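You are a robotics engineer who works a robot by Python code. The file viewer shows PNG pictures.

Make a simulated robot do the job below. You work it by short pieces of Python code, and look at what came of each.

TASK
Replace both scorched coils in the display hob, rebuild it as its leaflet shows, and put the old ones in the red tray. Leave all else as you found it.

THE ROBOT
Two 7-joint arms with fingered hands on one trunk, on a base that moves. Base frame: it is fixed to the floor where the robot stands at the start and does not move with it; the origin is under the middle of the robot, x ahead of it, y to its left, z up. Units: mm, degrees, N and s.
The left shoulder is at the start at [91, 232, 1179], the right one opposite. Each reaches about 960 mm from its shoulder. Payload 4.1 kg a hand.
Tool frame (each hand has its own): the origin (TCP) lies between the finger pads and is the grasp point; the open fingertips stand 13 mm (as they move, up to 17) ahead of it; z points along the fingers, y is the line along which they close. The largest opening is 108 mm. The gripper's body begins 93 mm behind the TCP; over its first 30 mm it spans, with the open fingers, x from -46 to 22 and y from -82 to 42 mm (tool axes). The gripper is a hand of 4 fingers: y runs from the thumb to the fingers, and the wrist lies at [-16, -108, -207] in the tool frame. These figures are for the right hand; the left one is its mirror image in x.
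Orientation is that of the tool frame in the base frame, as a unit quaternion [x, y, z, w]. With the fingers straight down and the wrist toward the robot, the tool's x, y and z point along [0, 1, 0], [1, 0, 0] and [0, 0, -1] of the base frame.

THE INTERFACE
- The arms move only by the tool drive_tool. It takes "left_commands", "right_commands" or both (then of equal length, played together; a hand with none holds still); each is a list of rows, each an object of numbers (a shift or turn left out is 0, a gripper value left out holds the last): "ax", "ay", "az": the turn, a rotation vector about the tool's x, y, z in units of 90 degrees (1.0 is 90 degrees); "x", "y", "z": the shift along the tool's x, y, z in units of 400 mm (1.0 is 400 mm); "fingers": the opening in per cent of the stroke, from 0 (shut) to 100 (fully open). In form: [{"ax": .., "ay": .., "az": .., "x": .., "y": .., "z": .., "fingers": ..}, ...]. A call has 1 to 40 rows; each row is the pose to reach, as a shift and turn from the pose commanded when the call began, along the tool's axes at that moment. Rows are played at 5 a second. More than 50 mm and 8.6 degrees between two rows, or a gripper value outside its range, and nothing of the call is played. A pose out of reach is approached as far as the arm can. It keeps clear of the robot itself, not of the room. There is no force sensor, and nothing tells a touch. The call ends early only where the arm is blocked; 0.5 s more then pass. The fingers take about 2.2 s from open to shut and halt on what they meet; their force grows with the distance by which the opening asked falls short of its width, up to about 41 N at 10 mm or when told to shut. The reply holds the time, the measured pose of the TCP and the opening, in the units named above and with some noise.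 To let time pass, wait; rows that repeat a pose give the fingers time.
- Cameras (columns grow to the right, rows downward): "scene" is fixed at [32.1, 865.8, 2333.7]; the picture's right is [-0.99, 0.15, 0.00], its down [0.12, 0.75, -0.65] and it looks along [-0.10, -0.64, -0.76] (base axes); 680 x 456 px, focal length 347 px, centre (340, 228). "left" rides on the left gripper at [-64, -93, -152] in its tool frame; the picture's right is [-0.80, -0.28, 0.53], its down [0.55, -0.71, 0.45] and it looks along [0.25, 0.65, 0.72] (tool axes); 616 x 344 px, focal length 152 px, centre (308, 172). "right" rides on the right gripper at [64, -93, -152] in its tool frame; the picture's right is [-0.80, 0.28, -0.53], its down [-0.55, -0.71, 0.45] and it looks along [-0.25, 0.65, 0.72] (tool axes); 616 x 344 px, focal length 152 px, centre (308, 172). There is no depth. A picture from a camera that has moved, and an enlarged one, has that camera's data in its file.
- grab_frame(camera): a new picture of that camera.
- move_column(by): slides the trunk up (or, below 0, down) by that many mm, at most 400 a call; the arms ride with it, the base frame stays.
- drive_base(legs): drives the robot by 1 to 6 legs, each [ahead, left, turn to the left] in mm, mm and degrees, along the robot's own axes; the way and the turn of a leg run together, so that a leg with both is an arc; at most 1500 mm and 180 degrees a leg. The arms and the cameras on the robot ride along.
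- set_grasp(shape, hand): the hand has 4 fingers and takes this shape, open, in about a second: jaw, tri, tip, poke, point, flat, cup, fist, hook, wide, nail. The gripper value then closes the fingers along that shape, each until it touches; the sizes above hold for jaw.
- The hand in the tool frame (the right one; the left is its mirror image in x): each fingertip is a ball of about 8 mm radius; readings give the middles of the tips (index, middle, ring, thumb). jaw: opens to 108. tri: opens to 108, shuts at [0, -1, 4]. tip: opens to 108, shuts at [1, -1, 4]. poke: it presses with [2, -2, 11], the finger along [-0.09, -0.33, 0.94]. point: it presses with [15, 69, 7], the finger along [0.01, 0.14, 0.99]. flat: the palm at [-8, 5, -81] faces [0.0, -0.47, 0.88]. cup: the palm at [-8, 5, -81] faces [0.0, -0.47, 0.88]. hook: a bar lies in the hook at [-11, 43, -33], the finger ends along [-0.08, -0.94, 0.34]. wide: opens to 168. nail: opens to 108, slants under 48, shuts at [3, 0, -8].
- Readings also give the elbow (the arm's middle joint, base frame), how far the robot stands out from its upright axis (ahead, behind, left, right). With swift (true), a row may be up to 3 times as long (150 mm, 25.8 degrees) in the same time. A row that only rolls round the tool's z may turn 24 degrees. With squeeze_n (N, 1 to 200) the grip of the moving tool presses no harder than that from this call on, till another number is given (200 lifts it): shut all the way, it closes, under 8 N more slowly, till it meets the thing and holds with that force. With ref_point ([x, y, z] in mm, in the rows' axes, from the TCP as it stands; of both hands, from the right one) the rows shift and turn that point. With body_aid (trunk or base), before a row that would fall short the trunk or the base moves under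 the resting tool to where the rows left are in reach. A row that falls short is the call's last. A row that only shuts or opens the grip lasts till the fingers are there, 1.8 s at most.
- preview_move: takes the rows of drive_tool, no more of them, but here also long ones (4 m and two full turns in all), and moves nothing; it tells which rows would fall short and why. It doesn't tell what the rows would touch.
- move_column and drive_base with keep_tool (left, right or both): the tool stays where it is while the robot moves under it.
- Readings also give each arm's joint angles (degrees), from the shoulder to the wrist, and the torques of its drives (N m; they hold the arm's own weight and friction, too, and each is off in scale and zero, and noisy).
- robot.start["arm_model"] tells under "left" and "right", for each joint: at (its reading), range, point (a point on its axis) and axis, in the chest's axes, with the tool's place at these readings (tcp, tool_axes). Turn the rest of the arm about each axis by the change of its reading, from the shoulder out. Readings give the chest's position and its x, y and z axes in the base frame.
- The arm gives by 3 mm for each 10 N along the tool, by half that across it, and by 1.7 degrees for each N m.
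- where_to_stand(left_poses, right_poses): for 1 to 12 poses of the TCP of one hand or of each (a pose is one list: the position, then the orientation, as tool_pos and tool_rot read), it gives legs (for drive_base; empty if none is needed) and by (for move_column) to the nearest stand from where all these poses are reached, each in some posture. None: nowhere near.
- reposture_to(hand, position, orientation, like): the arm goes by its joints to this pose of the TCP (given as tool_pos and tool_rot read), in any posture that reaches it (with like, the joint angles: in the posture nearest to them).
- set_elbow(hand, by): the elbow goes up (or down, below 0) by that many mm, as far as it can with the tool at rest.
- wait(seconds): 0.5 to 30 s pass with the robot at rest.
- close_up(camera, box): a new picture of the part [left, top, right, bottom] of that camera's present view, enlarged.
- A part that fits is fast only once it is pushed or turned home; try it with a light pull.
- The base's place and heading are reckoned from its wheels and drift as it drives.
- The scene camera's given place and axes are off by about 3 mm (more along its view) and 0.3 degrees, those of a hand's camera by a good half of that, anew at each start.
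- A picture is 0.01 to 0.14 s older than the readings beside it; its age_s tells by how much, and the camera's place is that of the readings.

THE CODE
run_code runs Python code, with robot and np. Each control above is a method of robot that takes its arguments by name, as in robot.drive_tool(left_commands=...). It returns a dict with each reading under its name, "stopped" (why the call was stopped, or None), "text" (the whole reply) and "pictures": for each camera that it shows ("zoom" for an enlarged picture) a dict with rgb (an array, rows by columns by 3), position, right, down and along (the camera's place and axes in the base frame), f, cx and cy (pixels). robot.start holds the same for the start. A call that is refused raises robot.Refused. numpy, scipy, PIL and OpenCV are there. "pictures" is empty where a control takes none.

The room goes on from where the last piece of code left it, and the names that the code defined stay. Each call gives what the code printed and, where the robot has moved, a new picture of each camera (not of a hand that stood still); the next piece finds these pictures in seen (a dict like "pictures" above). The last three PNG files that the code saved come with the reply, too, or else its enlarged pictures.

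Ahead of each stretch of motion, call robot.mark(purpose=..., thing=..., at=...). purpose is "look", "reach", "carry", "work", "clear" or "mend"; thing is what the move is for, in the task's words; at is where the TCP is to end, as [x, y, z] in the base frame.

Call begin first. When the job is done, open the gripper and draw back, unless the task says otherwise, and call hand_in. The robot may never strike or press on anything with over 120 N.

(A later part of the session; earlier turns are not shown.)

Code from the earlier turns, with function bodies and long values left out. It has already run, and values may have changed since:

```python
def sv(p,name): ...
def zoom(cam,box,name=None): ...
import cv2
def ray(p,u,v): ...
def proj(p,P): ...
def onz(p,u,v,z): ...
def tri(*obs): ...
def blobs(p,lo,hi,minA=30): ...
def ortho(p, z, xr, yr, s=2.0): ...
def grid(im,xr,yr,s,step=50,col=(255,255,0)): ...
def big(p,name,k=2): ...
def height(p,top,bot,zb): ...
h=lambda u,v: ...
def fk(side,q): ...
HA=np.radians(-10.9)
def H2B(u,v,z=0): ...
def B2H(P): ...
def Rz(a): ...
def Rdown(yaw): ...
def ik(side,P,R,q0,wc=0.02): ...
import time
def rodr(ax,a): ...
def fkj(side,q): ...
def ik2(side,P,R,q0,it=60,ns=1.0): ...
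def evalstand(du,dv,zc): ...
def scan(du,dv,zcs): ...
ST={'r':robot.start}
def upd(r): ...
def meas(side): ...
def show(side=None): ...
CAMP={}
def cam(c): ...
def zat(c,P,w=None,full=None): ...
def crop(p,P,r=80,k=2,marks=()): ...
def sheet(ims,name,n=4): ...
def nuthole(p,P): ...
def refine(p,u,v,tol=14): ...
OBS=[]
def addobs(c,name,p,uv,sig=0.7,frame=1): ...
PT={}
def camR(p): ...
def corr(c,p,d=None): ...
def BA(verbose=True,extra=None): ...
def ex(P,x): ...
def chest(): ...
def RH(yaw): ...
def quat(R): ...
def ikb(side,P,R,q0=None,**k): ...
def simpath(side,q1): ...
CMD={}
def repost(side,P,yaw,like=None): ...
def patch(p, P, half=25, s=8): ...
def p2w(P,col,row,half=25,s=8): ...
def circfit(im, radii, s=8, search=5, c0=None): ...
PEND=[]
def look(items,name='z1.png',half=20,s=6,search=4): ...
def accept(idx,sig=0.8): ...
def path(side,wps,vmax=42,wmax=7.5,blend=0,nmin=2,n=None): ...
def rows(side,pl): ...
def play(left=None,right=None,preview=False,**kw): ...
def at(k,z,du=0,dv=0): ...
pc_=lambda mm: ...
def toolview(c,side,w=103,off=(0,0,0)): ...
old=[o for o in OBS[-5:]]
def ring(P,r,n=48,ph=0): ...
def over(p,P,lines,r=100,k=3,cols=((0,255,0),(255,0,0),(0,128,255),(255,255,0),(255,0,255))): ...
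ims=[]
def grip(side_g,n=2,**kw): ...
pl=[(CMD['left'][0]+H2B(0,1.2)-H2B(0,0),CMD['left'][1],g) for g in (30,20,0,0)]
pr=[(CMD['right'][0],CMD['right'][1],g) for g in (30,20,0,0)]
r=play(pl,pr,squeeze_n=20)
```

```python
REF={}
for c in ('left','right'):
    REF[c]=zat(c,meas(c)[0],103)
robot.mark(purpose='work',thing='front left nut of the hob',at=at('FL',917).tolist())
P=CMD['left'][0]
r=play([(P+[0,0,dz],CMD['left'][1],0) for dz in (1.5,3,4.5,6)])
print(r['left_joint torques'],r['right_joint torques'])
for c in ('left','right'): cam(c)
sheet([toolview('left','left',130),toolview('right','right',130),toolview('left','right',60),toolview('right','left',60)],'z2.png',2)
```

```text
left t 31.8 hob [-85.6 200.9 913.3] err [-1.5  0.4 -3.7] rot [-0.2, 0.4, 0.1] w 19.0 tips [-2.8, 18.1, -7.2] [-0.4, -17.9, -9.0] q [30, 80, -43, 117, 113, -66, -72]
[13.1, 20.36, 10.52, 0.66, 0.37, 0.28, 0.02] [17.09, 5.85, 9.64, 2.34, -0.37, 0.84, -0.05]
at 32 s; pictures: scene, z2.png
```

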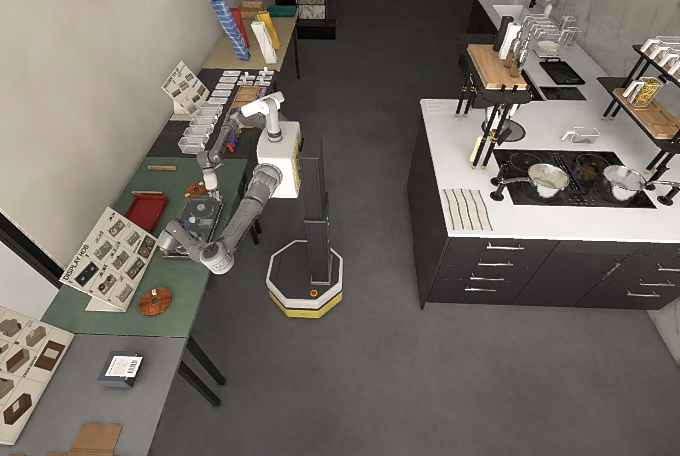

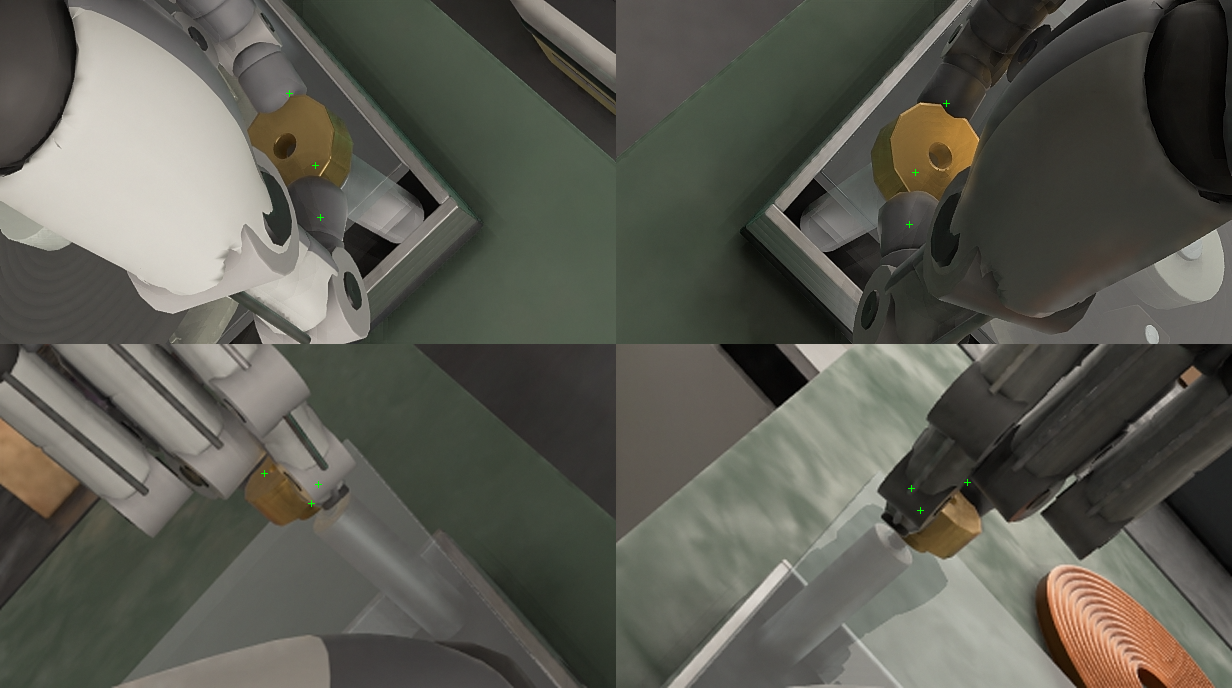

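```python
def force(side,t0,t1,q=None):
    q=ST['r'][side+'_joint angles'] if q is None else q
    J=fkj(side,q)[3][:3]*180/np.pi/1000
    F=np.linalg.lstsq(J.T,np.array(t1)-np.array(t0),rcond=None)[0]; return F,J.T@F-(np.array(t1)-np.array(t0))
print(force('left',[10.74,16.51,7.77,0.12,0.24,0.03,-0.12],[13.1,20.36,10.52,0.66,0.37,0.28,0.02]))
print(force('left',[10.23,17.32,7.4,-0.7,-0.02,0.12,-0.15],[13.1,20.36,10.52,0.66,0.37,0.28,0.02]))
now=zat('left',meas('left')[0],103)
def warp_to(p,ref):
    k=ref['f']/p['f'];M=np.array([[k,0,ref['cx']-k*p['cx']],[0,k,ref['cy']-k*p['cy']]]);return cv2.warpAffine(p['rgb'],M,(616,344),flags=cv2.INTER_CUBIC)
A_=REF['left']['rgb'];B_=warp_to(now,REF['left'])
sheet([cv2.resize(x[40:300,170:450],None,fx=2,fy=2) for x in (A_,B_)],'z1.png',2)
big(zoom('left',[150,270,260,344]),'z2.png')
```

```text
(array([-2.3,  3.8, 10.9]), array([ 0.3, -0.4, -0. , -0.4,  0.1, -0.9,  0. ]))
(array([-2.7,  2. , 12.1]), array([ 0.3, -0.3, -0.1, -0.4,  0.3, -0.7,  0. ]))
at 32 s; pictures: z1.png, z2.png
```

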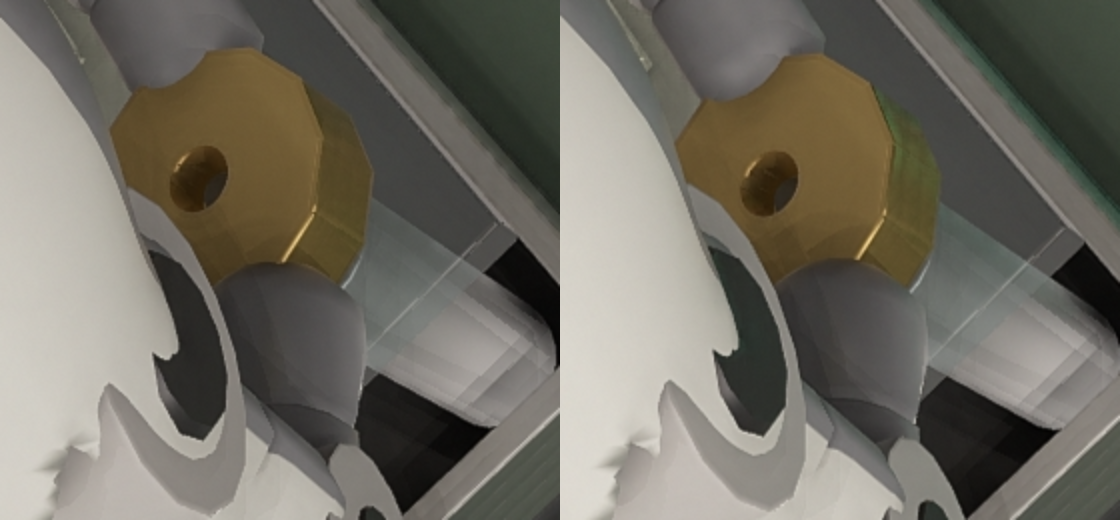

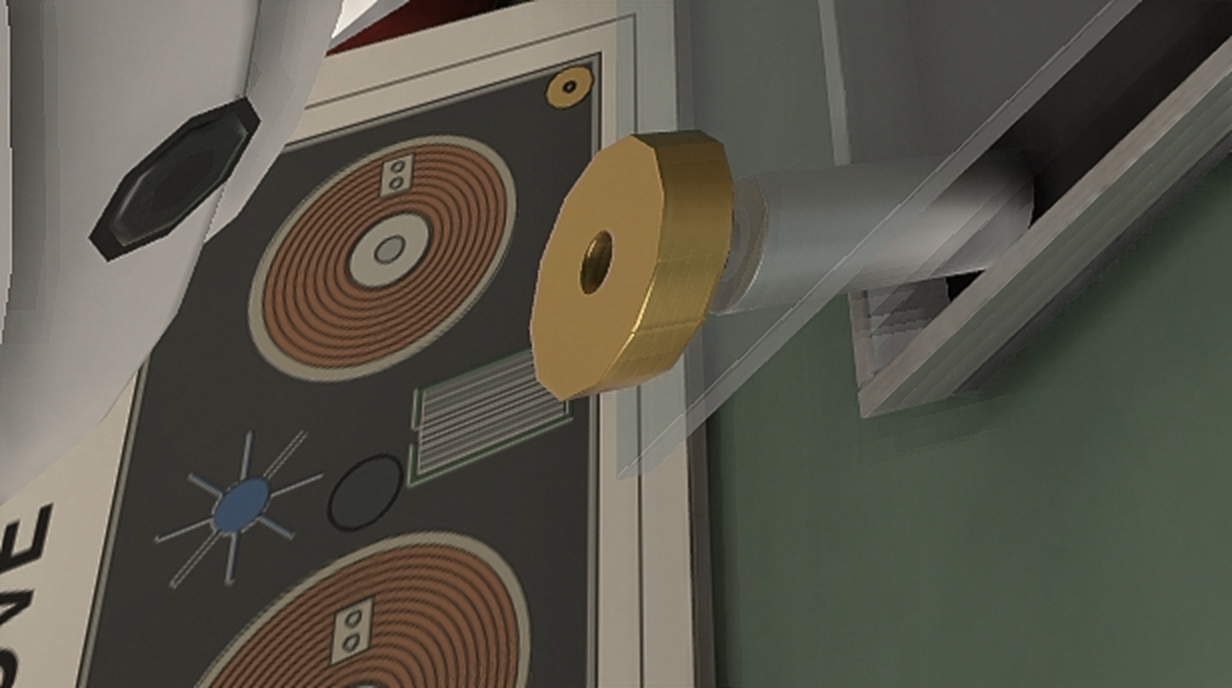

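```python
robot.mark(purpose='mend',thing='front left nut of the hob',at=at('FL',909.5).tolist())
P=at('FL',909.5,0,0.3);R=CMD['left'][1]
r=play([(at('FL',912,0,0.8),R,0),(at('FL',911,0,.5),R,28),(P,R,30),(P,R,30)])
t_free=r['left_joint torques']
r=play([(P,R,0)]*3,squeeze_n=40)
print(r['left_joint torques'],force('left',t_free,r['left_joint torques'])[0])
cam('left');REF['left']=zat('left',meas('left')[0],103)
robot.mark(purpose='work',thing='front left nut of the hob',at=at('FL',919).tolist())
r=play([(P+[0,0,dz],R,0) for dz in (2,4,6,8,9.5)])
print(r['left_joint torques'],force('left',t_free,r['left_joint torques'])[0])
for c in ('left','right'): cam(c)
now=zat('left',meas('left')[0],103)
sheet([cv2.resize(x[40:300,170:450],None,fx=2,fy=2) for x in (REF['left']['rgb'],warp_to(now,REF['left']))]+[toolview('left','right',60),toolview('right','left',60)],'z1.png',2)
```

```text
left t 33.1 hob [-82.5 198.7 910.1] err [ 1.7 -0.6  0.6] rot [-0.2, 0.2, 0.2] w 33.2 tips [-1.1, 24.8, -7.4] [1.1, -24.4, -8.8] q [30, 80, -43, 116, 113, -66, -73]
left t 35.0 hob [-84.1 200.2 909.2] err [ 0.   0.9 -0.3] rot [-0.2, 0.2, 0.2] w 20.7 tips [-2.1, 17.7, -8.3] [-1.2, -17.4, -8.6] q [30, 79, -43, 116, 113, -66, -73]
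[10.25, 16.52, 7.51, 1.82, 0.86, 0.18, -0.03] [-2.1 -2.2  1.7]
left t 36.5 hob [-83.5 201.4 911.3] err [ 0.6  2.1 -7.7] rot [-0.2, 0.4, 0.2] w 17.9 tips [-1.7, 18.4, -7.7] [-1.4, -16.1, -9.3] q [30, 80, -43, 117, 113, -66, -72]
[13.0, 18.69, 10.57, 2.53, 1.5, -0.06, 0.3] [-3.9 -0.9 12.1]
at 36 s; pictures: scene, z1.png
```

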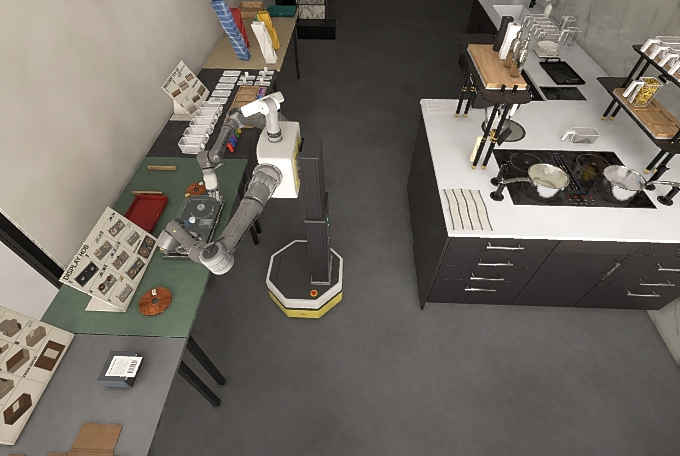

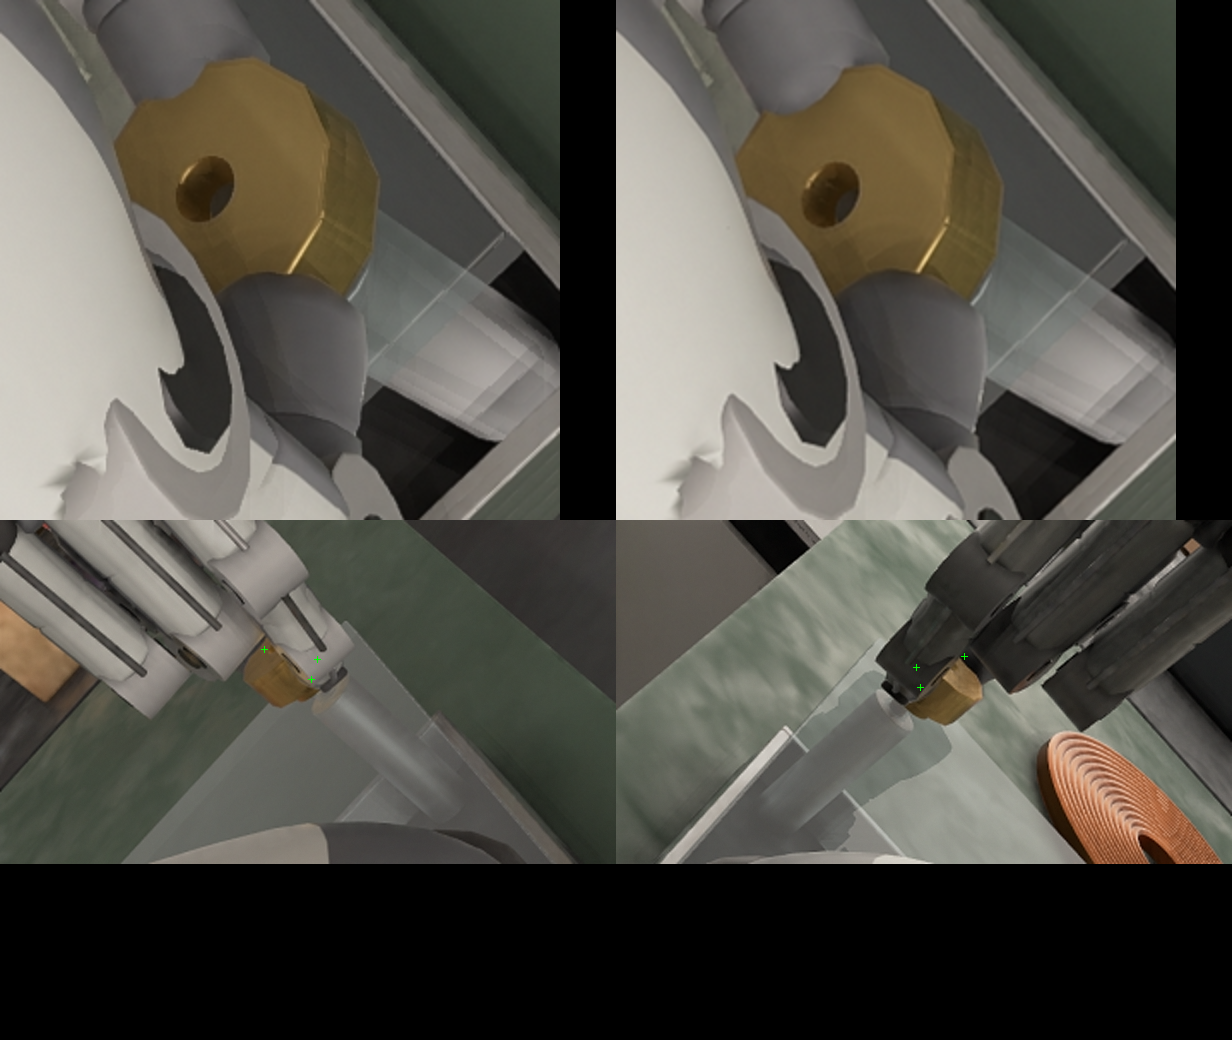

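```python
robot.mark(purpose='work',thing='front left nut of the hob',at=at('FL',912).tolist())
P=at('FL',912.5,0,0.3)
r=play([(at('FL',915,0,.3),RH(-105),0),(P,RH(-103),0)]+[(P,RH(y),0) for y in (-99,-95,-91,-87,-83)])
print(r['left_joint torques'],force('left',t_free,r['left_joint torques'])[0])
for c in ('left','right'): cam(c)
now=zat('left',meas('left')[0],103)
sheet([cv2.resize(x[40:300,170:450],None,fx=2,fy=2) for x in (REF['left']['rgb'],warp_to(now,REF['left']))]+[toolview('left','right',60),toolview('right','left',60)],'z1.png',2)
look([('left','FL'),('left','BL'),('right','FR'),('right','BR')],'z2.png',half=22,s=6,search=4)
```

```text
left t 38.4 hob [-84.5 201.4 909.1] err [-0.4  2.  -3.4] rot [-0.1, 0.3, -0.3] w 19.3 tips [-1.8, 18.5, -8.5] [-1.4, -16.1, -9.3] q [26, 86, -44, 123, 107, -49, -52]
[9.66, 16.57, 8.82, 2.06, 0.54, 0.8, -0.1] [-1.5 -2.3  2.1]
0 left FL [-83.2 197.8 923.1] d [ 1.  -1.3  0. ] scale 1.001 q 15.6
1 left BL [ 99.  197.4 922.9] d [-0.7 -0.4  0. ] scale 0.976 q 7.0
2 right FR [ -85.8 -184.4  923. ] d [ 0.6 -0.4  0. ] scale 1.005 q 17.8
3 right BR [  98.6 -185.3  922.9] d [ 0.6 -0.1  0. ] scale 1.009 q 31.2
at 38 s; pictures: scene, left, z1.png, z2.png
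```

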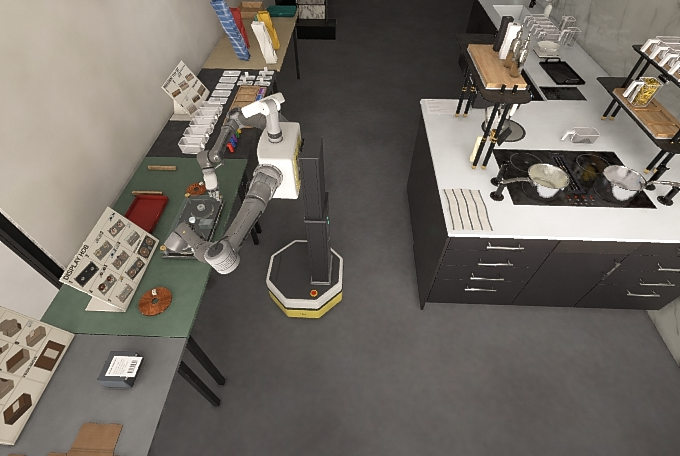

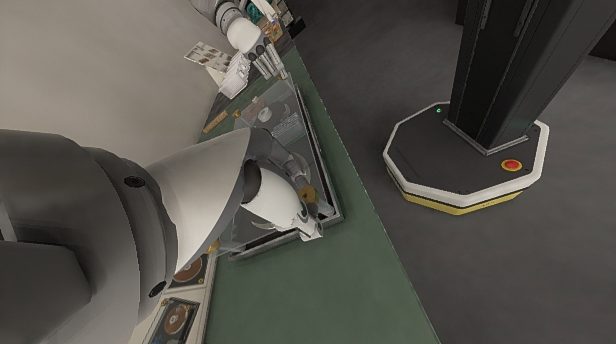

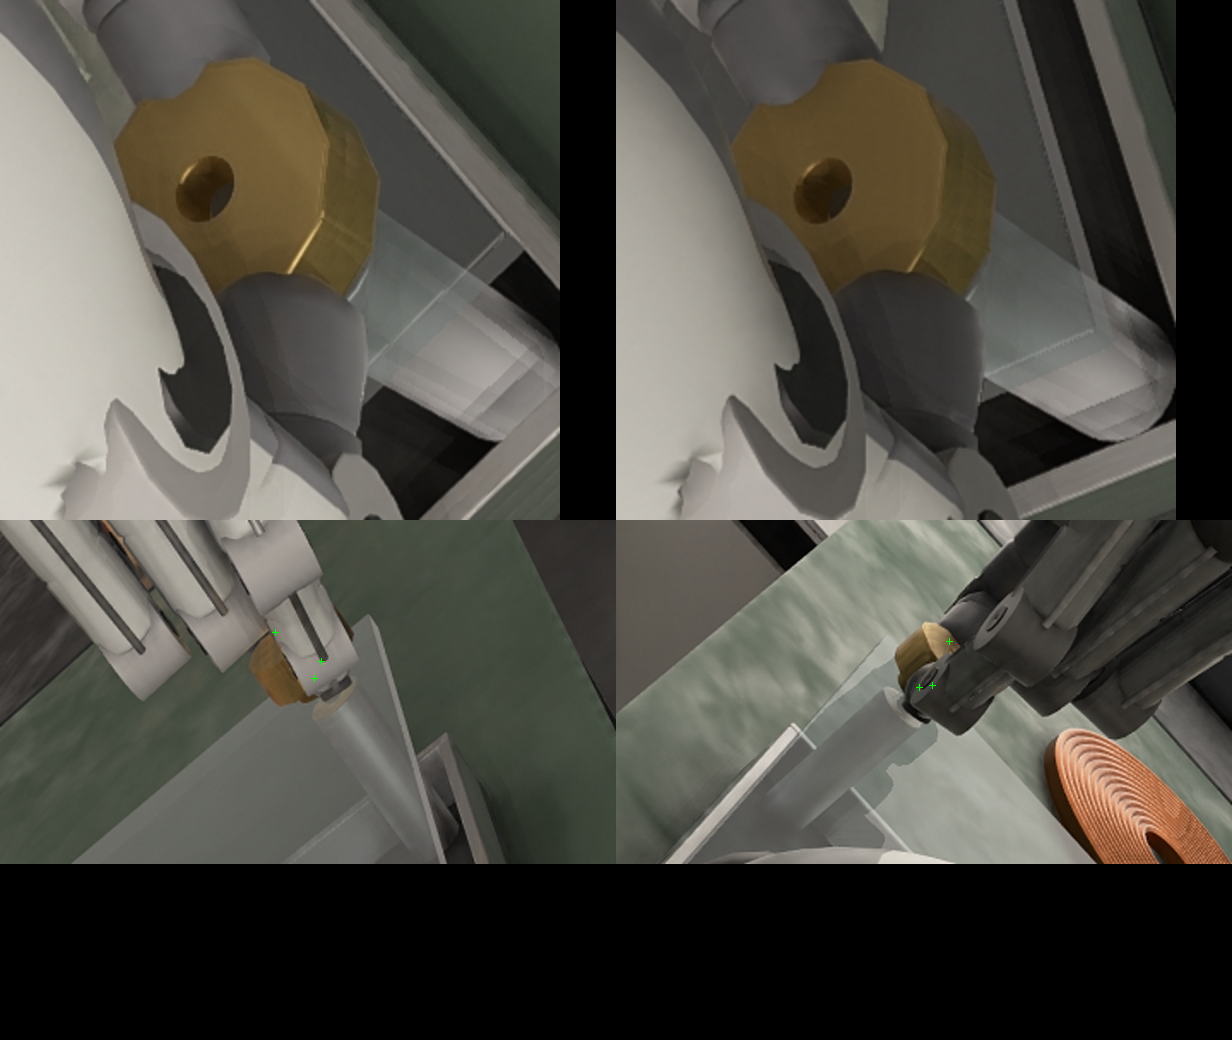

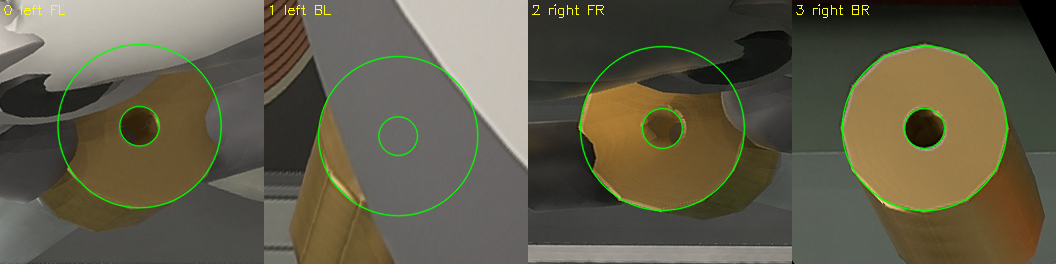

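```python
robot.mark(purpose='work',thing='front left nut of the hob',at=at('FL',913).tolist())
P=at('FL',913.5,0,0.3)
pl=[(P,RH(y),0) for y in np.linspace(-83,-20,9)[1:]]
play(pl,preview=True)
r=play(pl);print(r['text'])
print(force('left',t_free,r['left_joint torques'])[0])
for c in ('left','right'): cam(c)
now=zat('left',meas('left')[0],103)
sheet([cv2.resize(x[40:300,170:450],None,fx=2,fy=2) for x in (REF['left']['rgb'],warp_to(now,REF['left']))]+[toolview('left','right',60),toolview('right','left',60)],'z1.png',2)
```

```text
every row is in reach
left fingertips at the last pose, as now bent (base frame): [[601.0, -302.0, 921.0], [589.0, -282.0, 976.0], [597.0, -266.0, 984.0], [572.0, -284.0, 922.0]]
left t 40.5 hob [-86.  201.3 910.2] err [-1.9  1.9 -3.3] rot [-0.2, 0.0, -0.0] w 19.4 tips [-1.8, 18.5, -8.5] [-1.4, -16.1, -9.3] q [0, 80, -32, 138, 31, -49, 49]
t: 40.5
left_tool_pos: [585.1, -288.8, 910.2]
left_tool_rot: [0.87, 0.493, -0.001, 0.001]
left_grip_width: 19.4
left_shape: nail
left_fingertips: [[-1.8, 18.5, -8.5], [9.1, -2.9, -62.8], [27.8, -4.0, -70.7], [-1.4, -16.1, -9.3]]
left_joint angles: [-0.3, 80.1, -32.4, 138.0, 30.6, -48.7, 48.8]
left_joint torques: [8.59, 15.73, 7.8, 3.64, -1.41, 1.44, 0.1]
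left_elbow: [290.7, 44.4, 1179.7]
right_tool_pos: [512.9, -667.3, 909.9]
right_tool_rot: [-0.037, 0.999, 0.002, -0.002]
right_grip_width: 21.1
right_shape: nail
right_fingertips: [[1.7, 18.3, -7.5], [-9.6, -1.8, -62.9], [-27.1, -4.3, -71.4], [0.9, -18.1, -9.3]]
right_joint angles: [59.8, 49.9, -74.0, 124.4, 85.2, -51.2, -26.3]
right_joint torques: [17.34, 4.24, 9.42, 2.89, -0.25, 1.0, 0.09]
right_elbow: [352.2, -1065.1, 1168.6]
left joints allow a turn about the tool's z of: [230.0, -70.0]
trunk travel left (down, up): [-771.0, 169.0]
robot x, y, heading: [72.4, -539.3, -11.8]
stands out: [554.0, 289.0, 692.0, 523.0]
chest position: [75.4, -536.8, 1263.3]
chest axes: [[0.9788, -0.2049, -0.0029], [0.2049, 0.9788, -0.0013], [0.0031, 0.0007, 1.0]]
[-4.6 -3.7  3.1]
at 40 s; pictures: scene, left, z1.png
```

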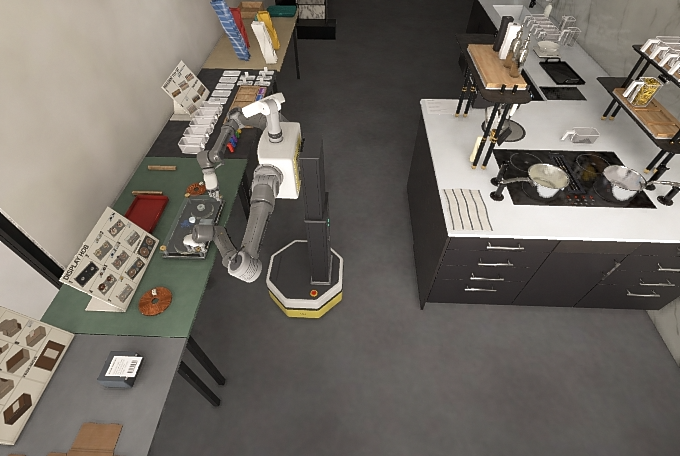

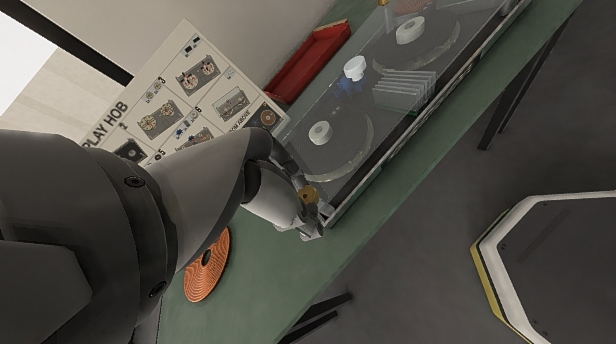

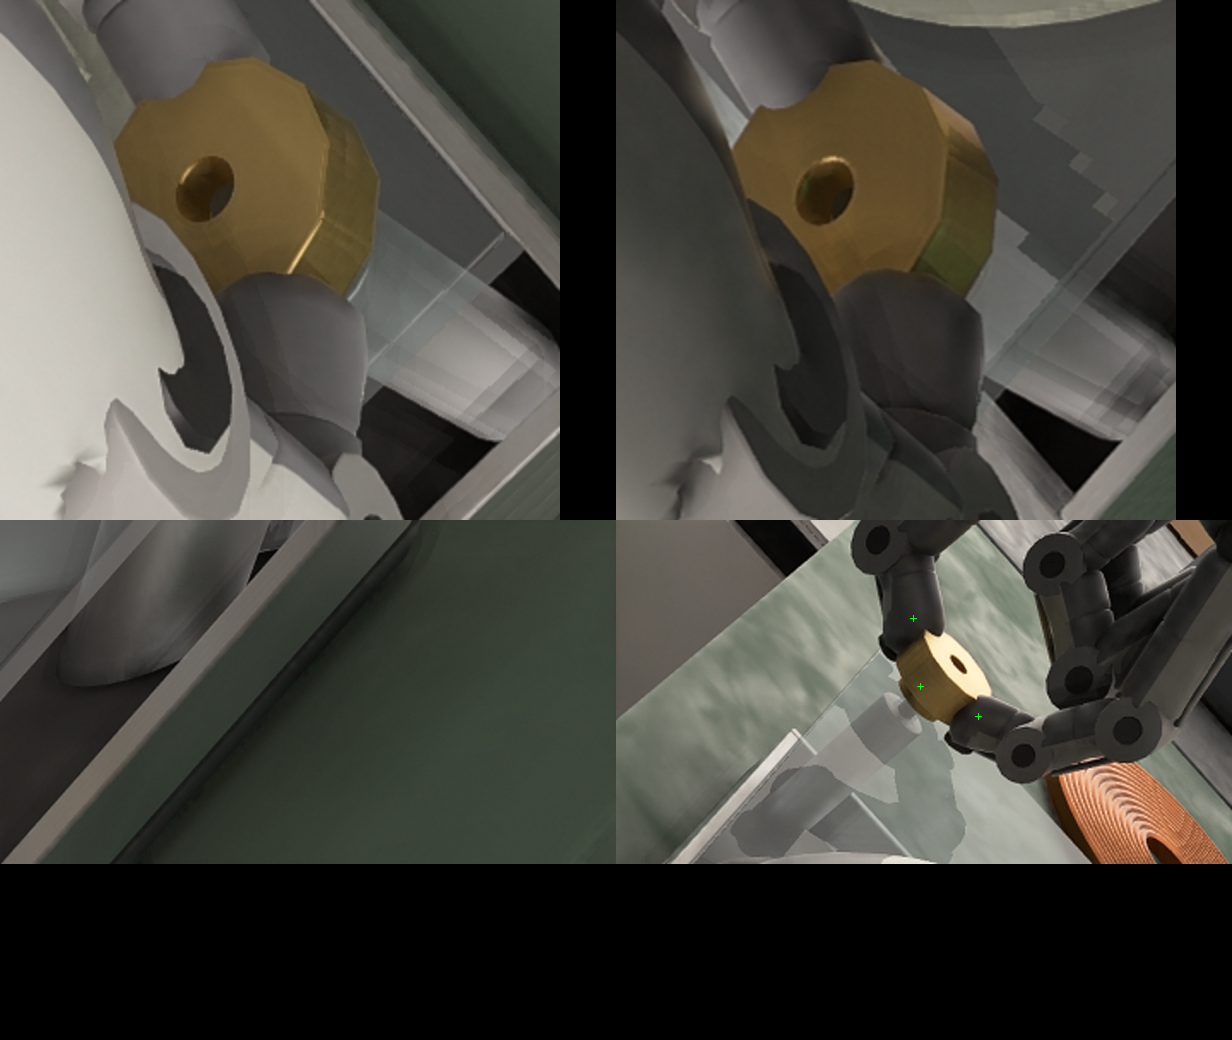

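```python
cam('right');cam('left')
p=zat('right',PT['FL'],103);pc=corr('right',p)
W=PT['FL']
im=over(pc,W,[ring(W,14,48),ring(W-[0,0,10],14,48),ring(W-[0,0,18],8,48),ring(W,3.3)],50,8)
im2=crop(pc,W,50,8)
sheet([im,im2],'z1.png',2)
big(zoom('left',[110,40,290,160]),'z2.png')
```

```text
at 40 s; pictures: z1.png, z2.png
```

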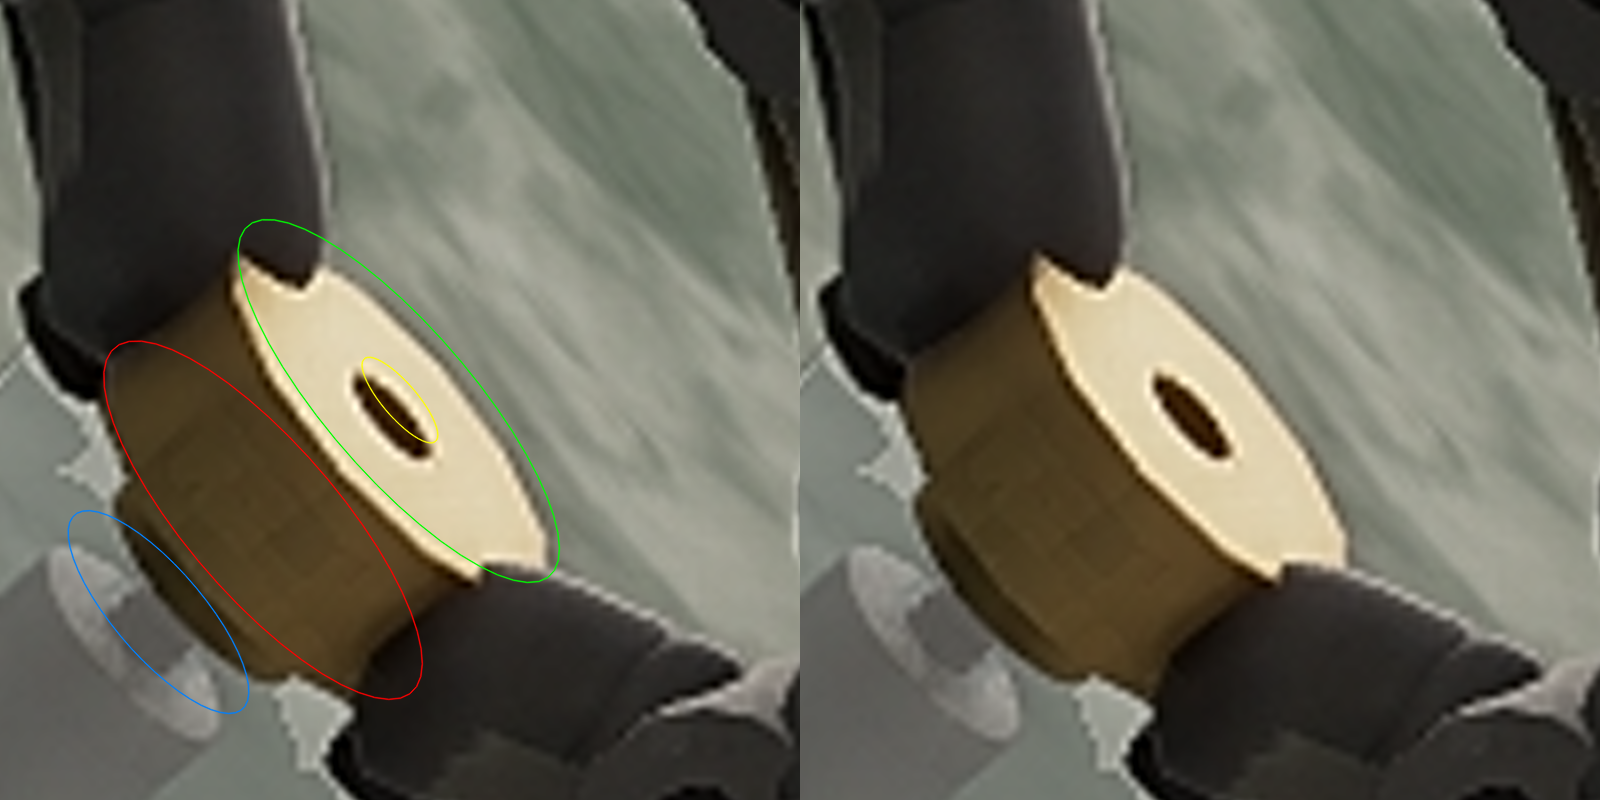

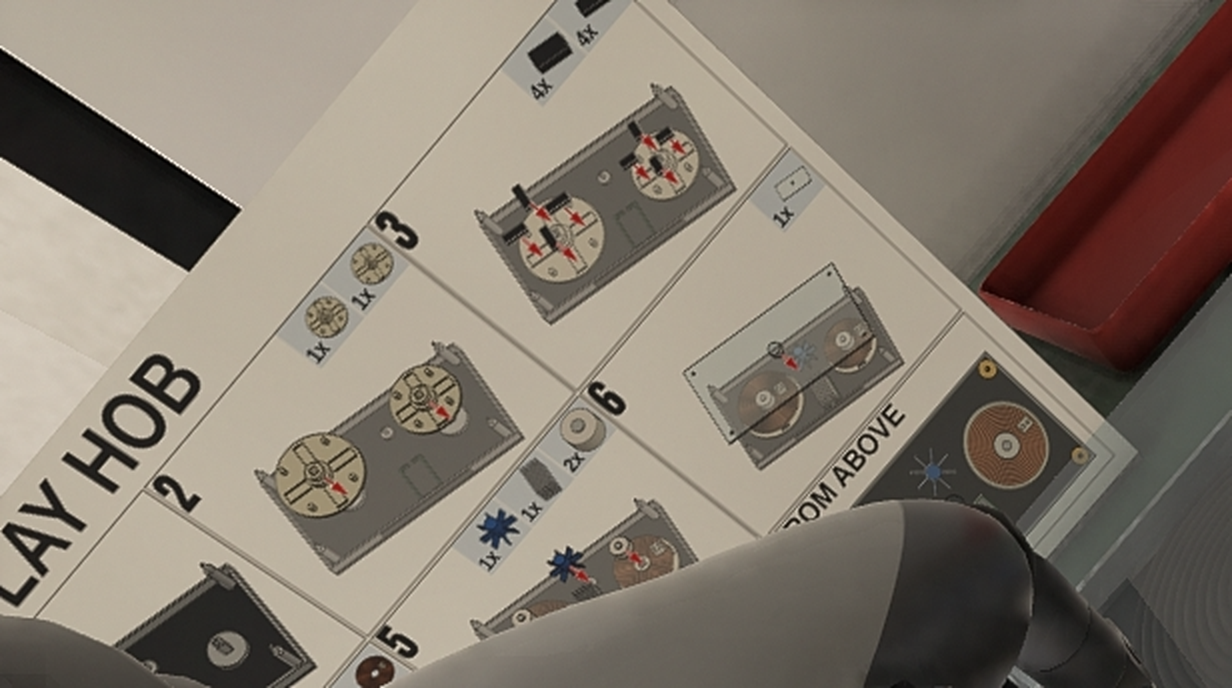

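```python
SIDE0=pc
robot.mark(purpose='work',thing='front left nut of the hob',at=at('FL',914).tolist())
P=at('FL',914.5,0,0.3)
pl=[(P,RH(y),0) for y in np.linspace(-20,25,7)[1:]]
play(pl,preview=True)
r=play(pl);print(r['text'])
print(force('left',t_free,r['left_joint torques'])[0])
cam('right');cam('left')
p=zat('right',PT['FL'],103);pc=corr('right',p)
sheet([crop(SIDE0,W,50,8),crop(pc,W,50,8)],'z1.png',2)
```

```text
every row is in reach
left fingertips at the last pose, as now bent (base frame): [[605.0, -289.0, 922.0], [582.0, -283.0, 977.0], [576.0, -266.0, 985.0], [571.0, -296.0, 923.0]]
left t 42.2 hob [-86.6 199.1 912.2] err [-2.5 -0.2 -2.3] rot [-0.2, 0.2, 0.0] w 18.7 tips [-1.8, 18.5, -8.5] [-1.4, -16.1, -9.3] q [5, 60, -35, 142, 13, -94, 84]
t: 42.2
left_tool_pos: [584.1, -290.8, 912.2]
left_tool_rot: [0.615, 0.789, -0.002, -0.001]
left_grip_width: 18.7
left_shape: nail
left_fingertips: [[-1.8, 18.5, -8.5], [9.1, -2.9, -62.8], [27.8, -4.0, -70.7], [-1.4, -16.1, -9.3]]
left_joint angles: [4.8, 60.5, -34.9, 141.9, 12.8, -93.8, 83.7]
left_joint torques: [10.19, 14.71, 8.84, 3.35, -2.7, 1.03, 0.15]
left_elbow: [301.7, -12.0, 1063.1]
right_tool_pos: [512.9, -667.3, 909.9]
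right_tool_rot: [-0.038, 0.999, 0.002, -0.002]
right_grip_width: 21.1
right_shape: nail
right_fingertips: [[1.7, 18.3, -7.5], [-9.6, -1.8, -62.9], [-27.1, -4.3, -71.4], [0.9, -18.1, -9.3]]
right_joint angles: [59.8, 49.8, -74.0, 124.5, 85.0, -51.2, -26.2]
right_joint torques: [17.25, 4.74, 9.47, 2.94, -0.18, 1.03, -0.01]
right_elbow: [356.0, -1065.3, 1171.2]
left joints allow a turn about the tool's z of: [280.0, -20.0]
trunk travel left (down, up): [-771.0, 169.0]
robot x, y, heading: [72.4, -539.2, -11.8]
stands out: [554.0, 289.0, 641.0, 524.0]
chest position: [75.8, -537.3, 1263.6]
chest axes: [[0.9788, -0.2048, -0.0033], [0.2048, 0.9788, -0.001], [0.0034, 0.0003, 1.0]]
[-2.  -4.3  4.9]
at 42 s; pictures: scene, left, z1.png
```

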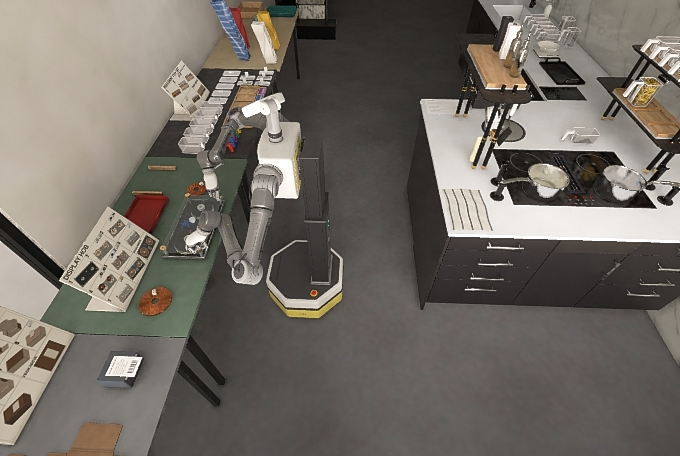

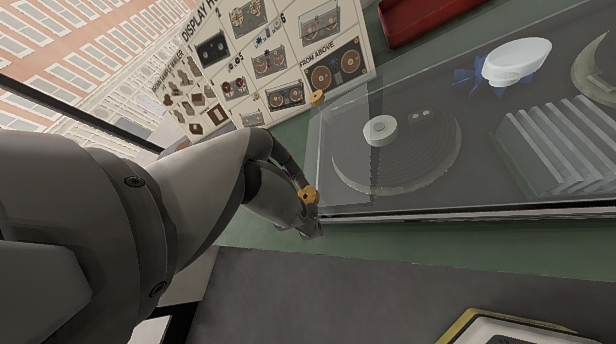

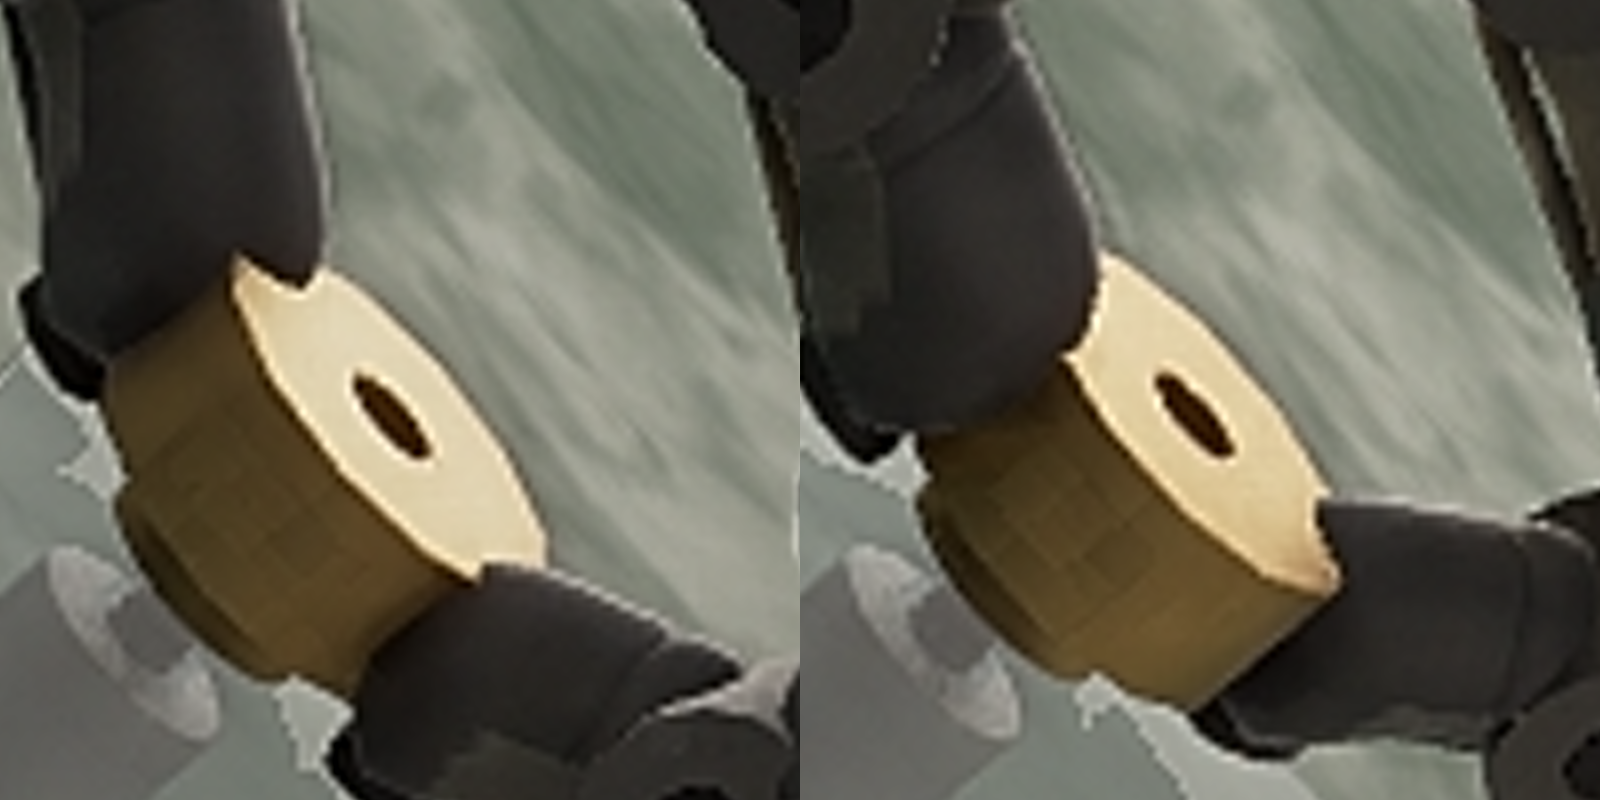

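```python
def holeshoulder(pc_,W):
    im=crop(pc_,W,50,8).astype(np.float32); g=im.mean(2)
    sub=g[350:480,330:460]; w=np.clip((170-sub)/110,0,1); yy,xx=np.mgrid[350:480,330:460]
    m=((xx-394)*0.66+(yy-416)*0.75)**2/70**2+((xx-394)*0.75-(yy-416)*0.66)**2/38**2<1
    w=w*m; return np.array([(w*xx).sum(),(w*yy).sum()])/w.sum(),g
h0,g0=holeshoulder(SIDE0,W);h1,g1=holeshoulder(pc,W)
t=g0[560:790,10:130].copy(); 
wm=np.eye(2,3,dtype=np.float32)
mask=np.zeros((800,800),np.uint8);cv2.fillConvexPoly(mask,np.array([[5,560],[70,545],[215,745],[150,795],[5,795]]),1)
cc,wm=cv2.findTransformECC(g0,g1,wm,cv2.MOTION_TRANSLATION,(3,100,1e-6),mask,5)
print(h0,h1,wm[:,2],cc)
d=(h1-h0)-wm[:,2]; print('rise mm',round(float(d@np.array([.75,-.66]))/17.9,3),'side',round(float(d@np.array([.66,.75]))/17.9,3))
big(zoom('left',[225,85,285,125]),'z1.png')
big(zoom('left',[215,55,300,100]),'z2.png')
```

```text
[391.2 417.3] [393.7 415.9] [ 0.5 -0.3] 0.9811706620993503
rise mm 0.126 side 0.032
at 42 s; pictures: z1.png, z2.png
```

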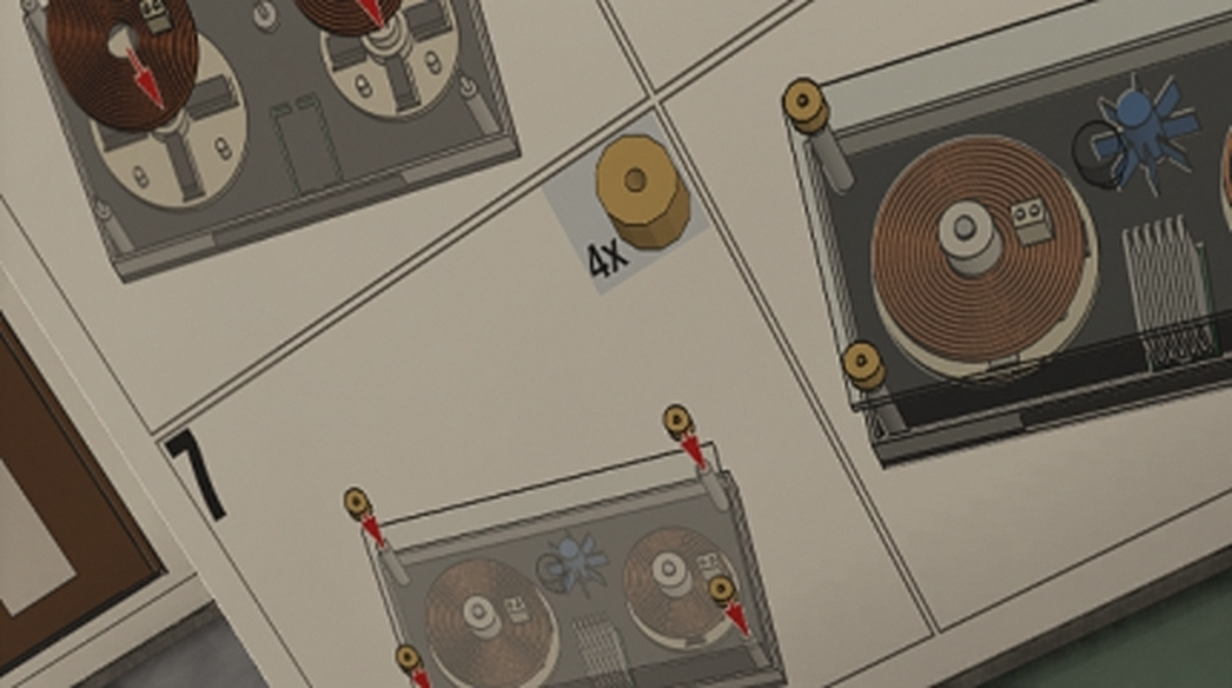

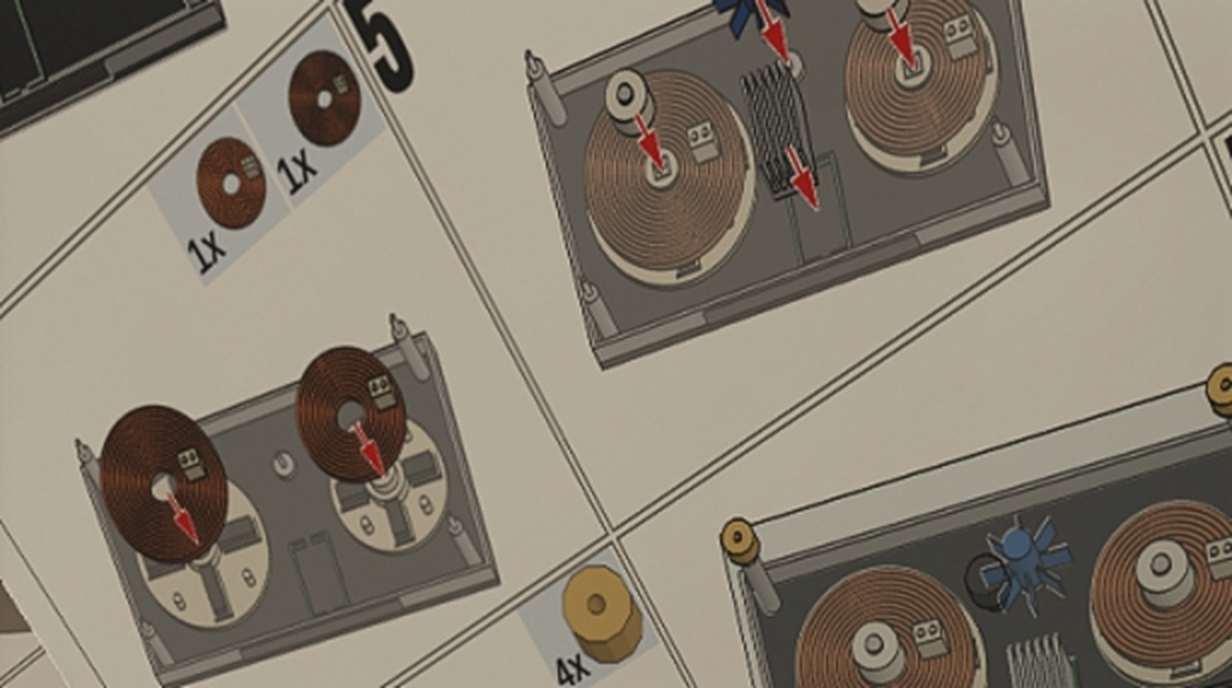

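```python
Ls=robot.start['pictures']['left'];Rs_=robot.start['pictures']['right'];Ss=robot.start['pictures']['scene']
sc=cam('scene')
print('TL',[B2H(x) for x in [tri((Ls,271,74),(Ss,59,280))[0]]],tri((Ls,271,74),(Ss,59,280))[1])
Sx=zoom('scene',[50,195,170,320]);big(Sx,'z1.png',1.5)
lf=cam('left'); Lx=zoom('left',[160,0,400,140]);big(Lx,'z2.png',1.5)
P=at('FL',912.5,-0.7,0.8)
pl=[(P,RH(y),33) for y in np.linspace(25,-215,11)[1:]]
try: play(pl,preview=True)
except robot.Refused as e: print(e)
q=np.array(ST['r']['left_joint angles']);cp,cR=chest()
for y in range(25,-256,-20):
    q,e,m,el=ikb('left',P,RH(y),q,it=14,ns=0.5);print(y,np.round(q),round(e,1),B2H(cp+cR@el))
```

```text
TL [array([ 335.2,  506.9, 1108.4])] [0.9, 0.9]
left hand would fall short: row 8, 9, 10 (row 8: joint 6, 7 at its end (1 is at the shoulder); short by 2.0 mm and 102.0 degrees; another posture of the arm reaches the last pose; with body_aid the robot looks for a place from which the rows are in reach)
left fingertips at the last pose, as now bent (base frame): [[575.0, -276.0, 920.0], [582.0, -299.0, 975.0], [569.0, -312.0, 983.0], [598.0, -301.0, 921.0]]
25 [  6.  61. -36. 141.  13. -94.  84.] 0.0 [-407.1  423.  1062.4]
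5 [  2.  70. -34. 141.  18. -73.  71.] 0.0 [-427.9  453.1 1114.8]
-15 [  1.  79. -34. 139.  27. -53.  55.] 0.0 [-432.5  472.2 1170.7]
-35 [  7.  87. -40. 136.  42. -36.  33.] 0.0 [-416.6  480.1 1225.9]
-55 [ 23.  92. -53. 133.  72. -29.  -4.] 0.0 [-387.1  477.6 1266.4]
-75 [ 32.  90. -54. 126. 102. -39. -42.] 0.0 [-361.9  472.  1265.9]
-95 [ 35.  85. -52. 120. 114. -55. -65.] 0.0 [-337.   464.2 1245.6]
-115 [ 39.  79. -51. 115. 116. -70. -81.] 0.0 [-308.6  452.  1225.8]
-135 [ 43.  75. -53. 111. 116. -83. -94.] 0.0 [-279.5  436.6 1212. ]
-155 [  47.   71.  -57.  111.  113.  -93. -107.] 0.0 [-253.   420.5 1206.1]
-175 [  52.   68.  -62.  112.  109. -101. -119.] 0.0 [-230.6  405.9 1207.7]
-195 [  56.   66.  -68.  115.  104. -105. -132.] 0.0 [-213.2  394.3 1215.4]
-215 [  60.   66.  -76.  120.   96. -107. -145.] 0.0 [-200.8  386.2 1227.4]
-235 [  65.   66.  -84.  127.   86. -107. -158.] 0.0 [-193.6  381.9 1242.3]
-255 [  69.   67.  -93.  133.   74. -105. -170.] 0.0 [-191.6  381.6 1259.4]
at 42 s; pictures: scene, z1.png, z2.png
```

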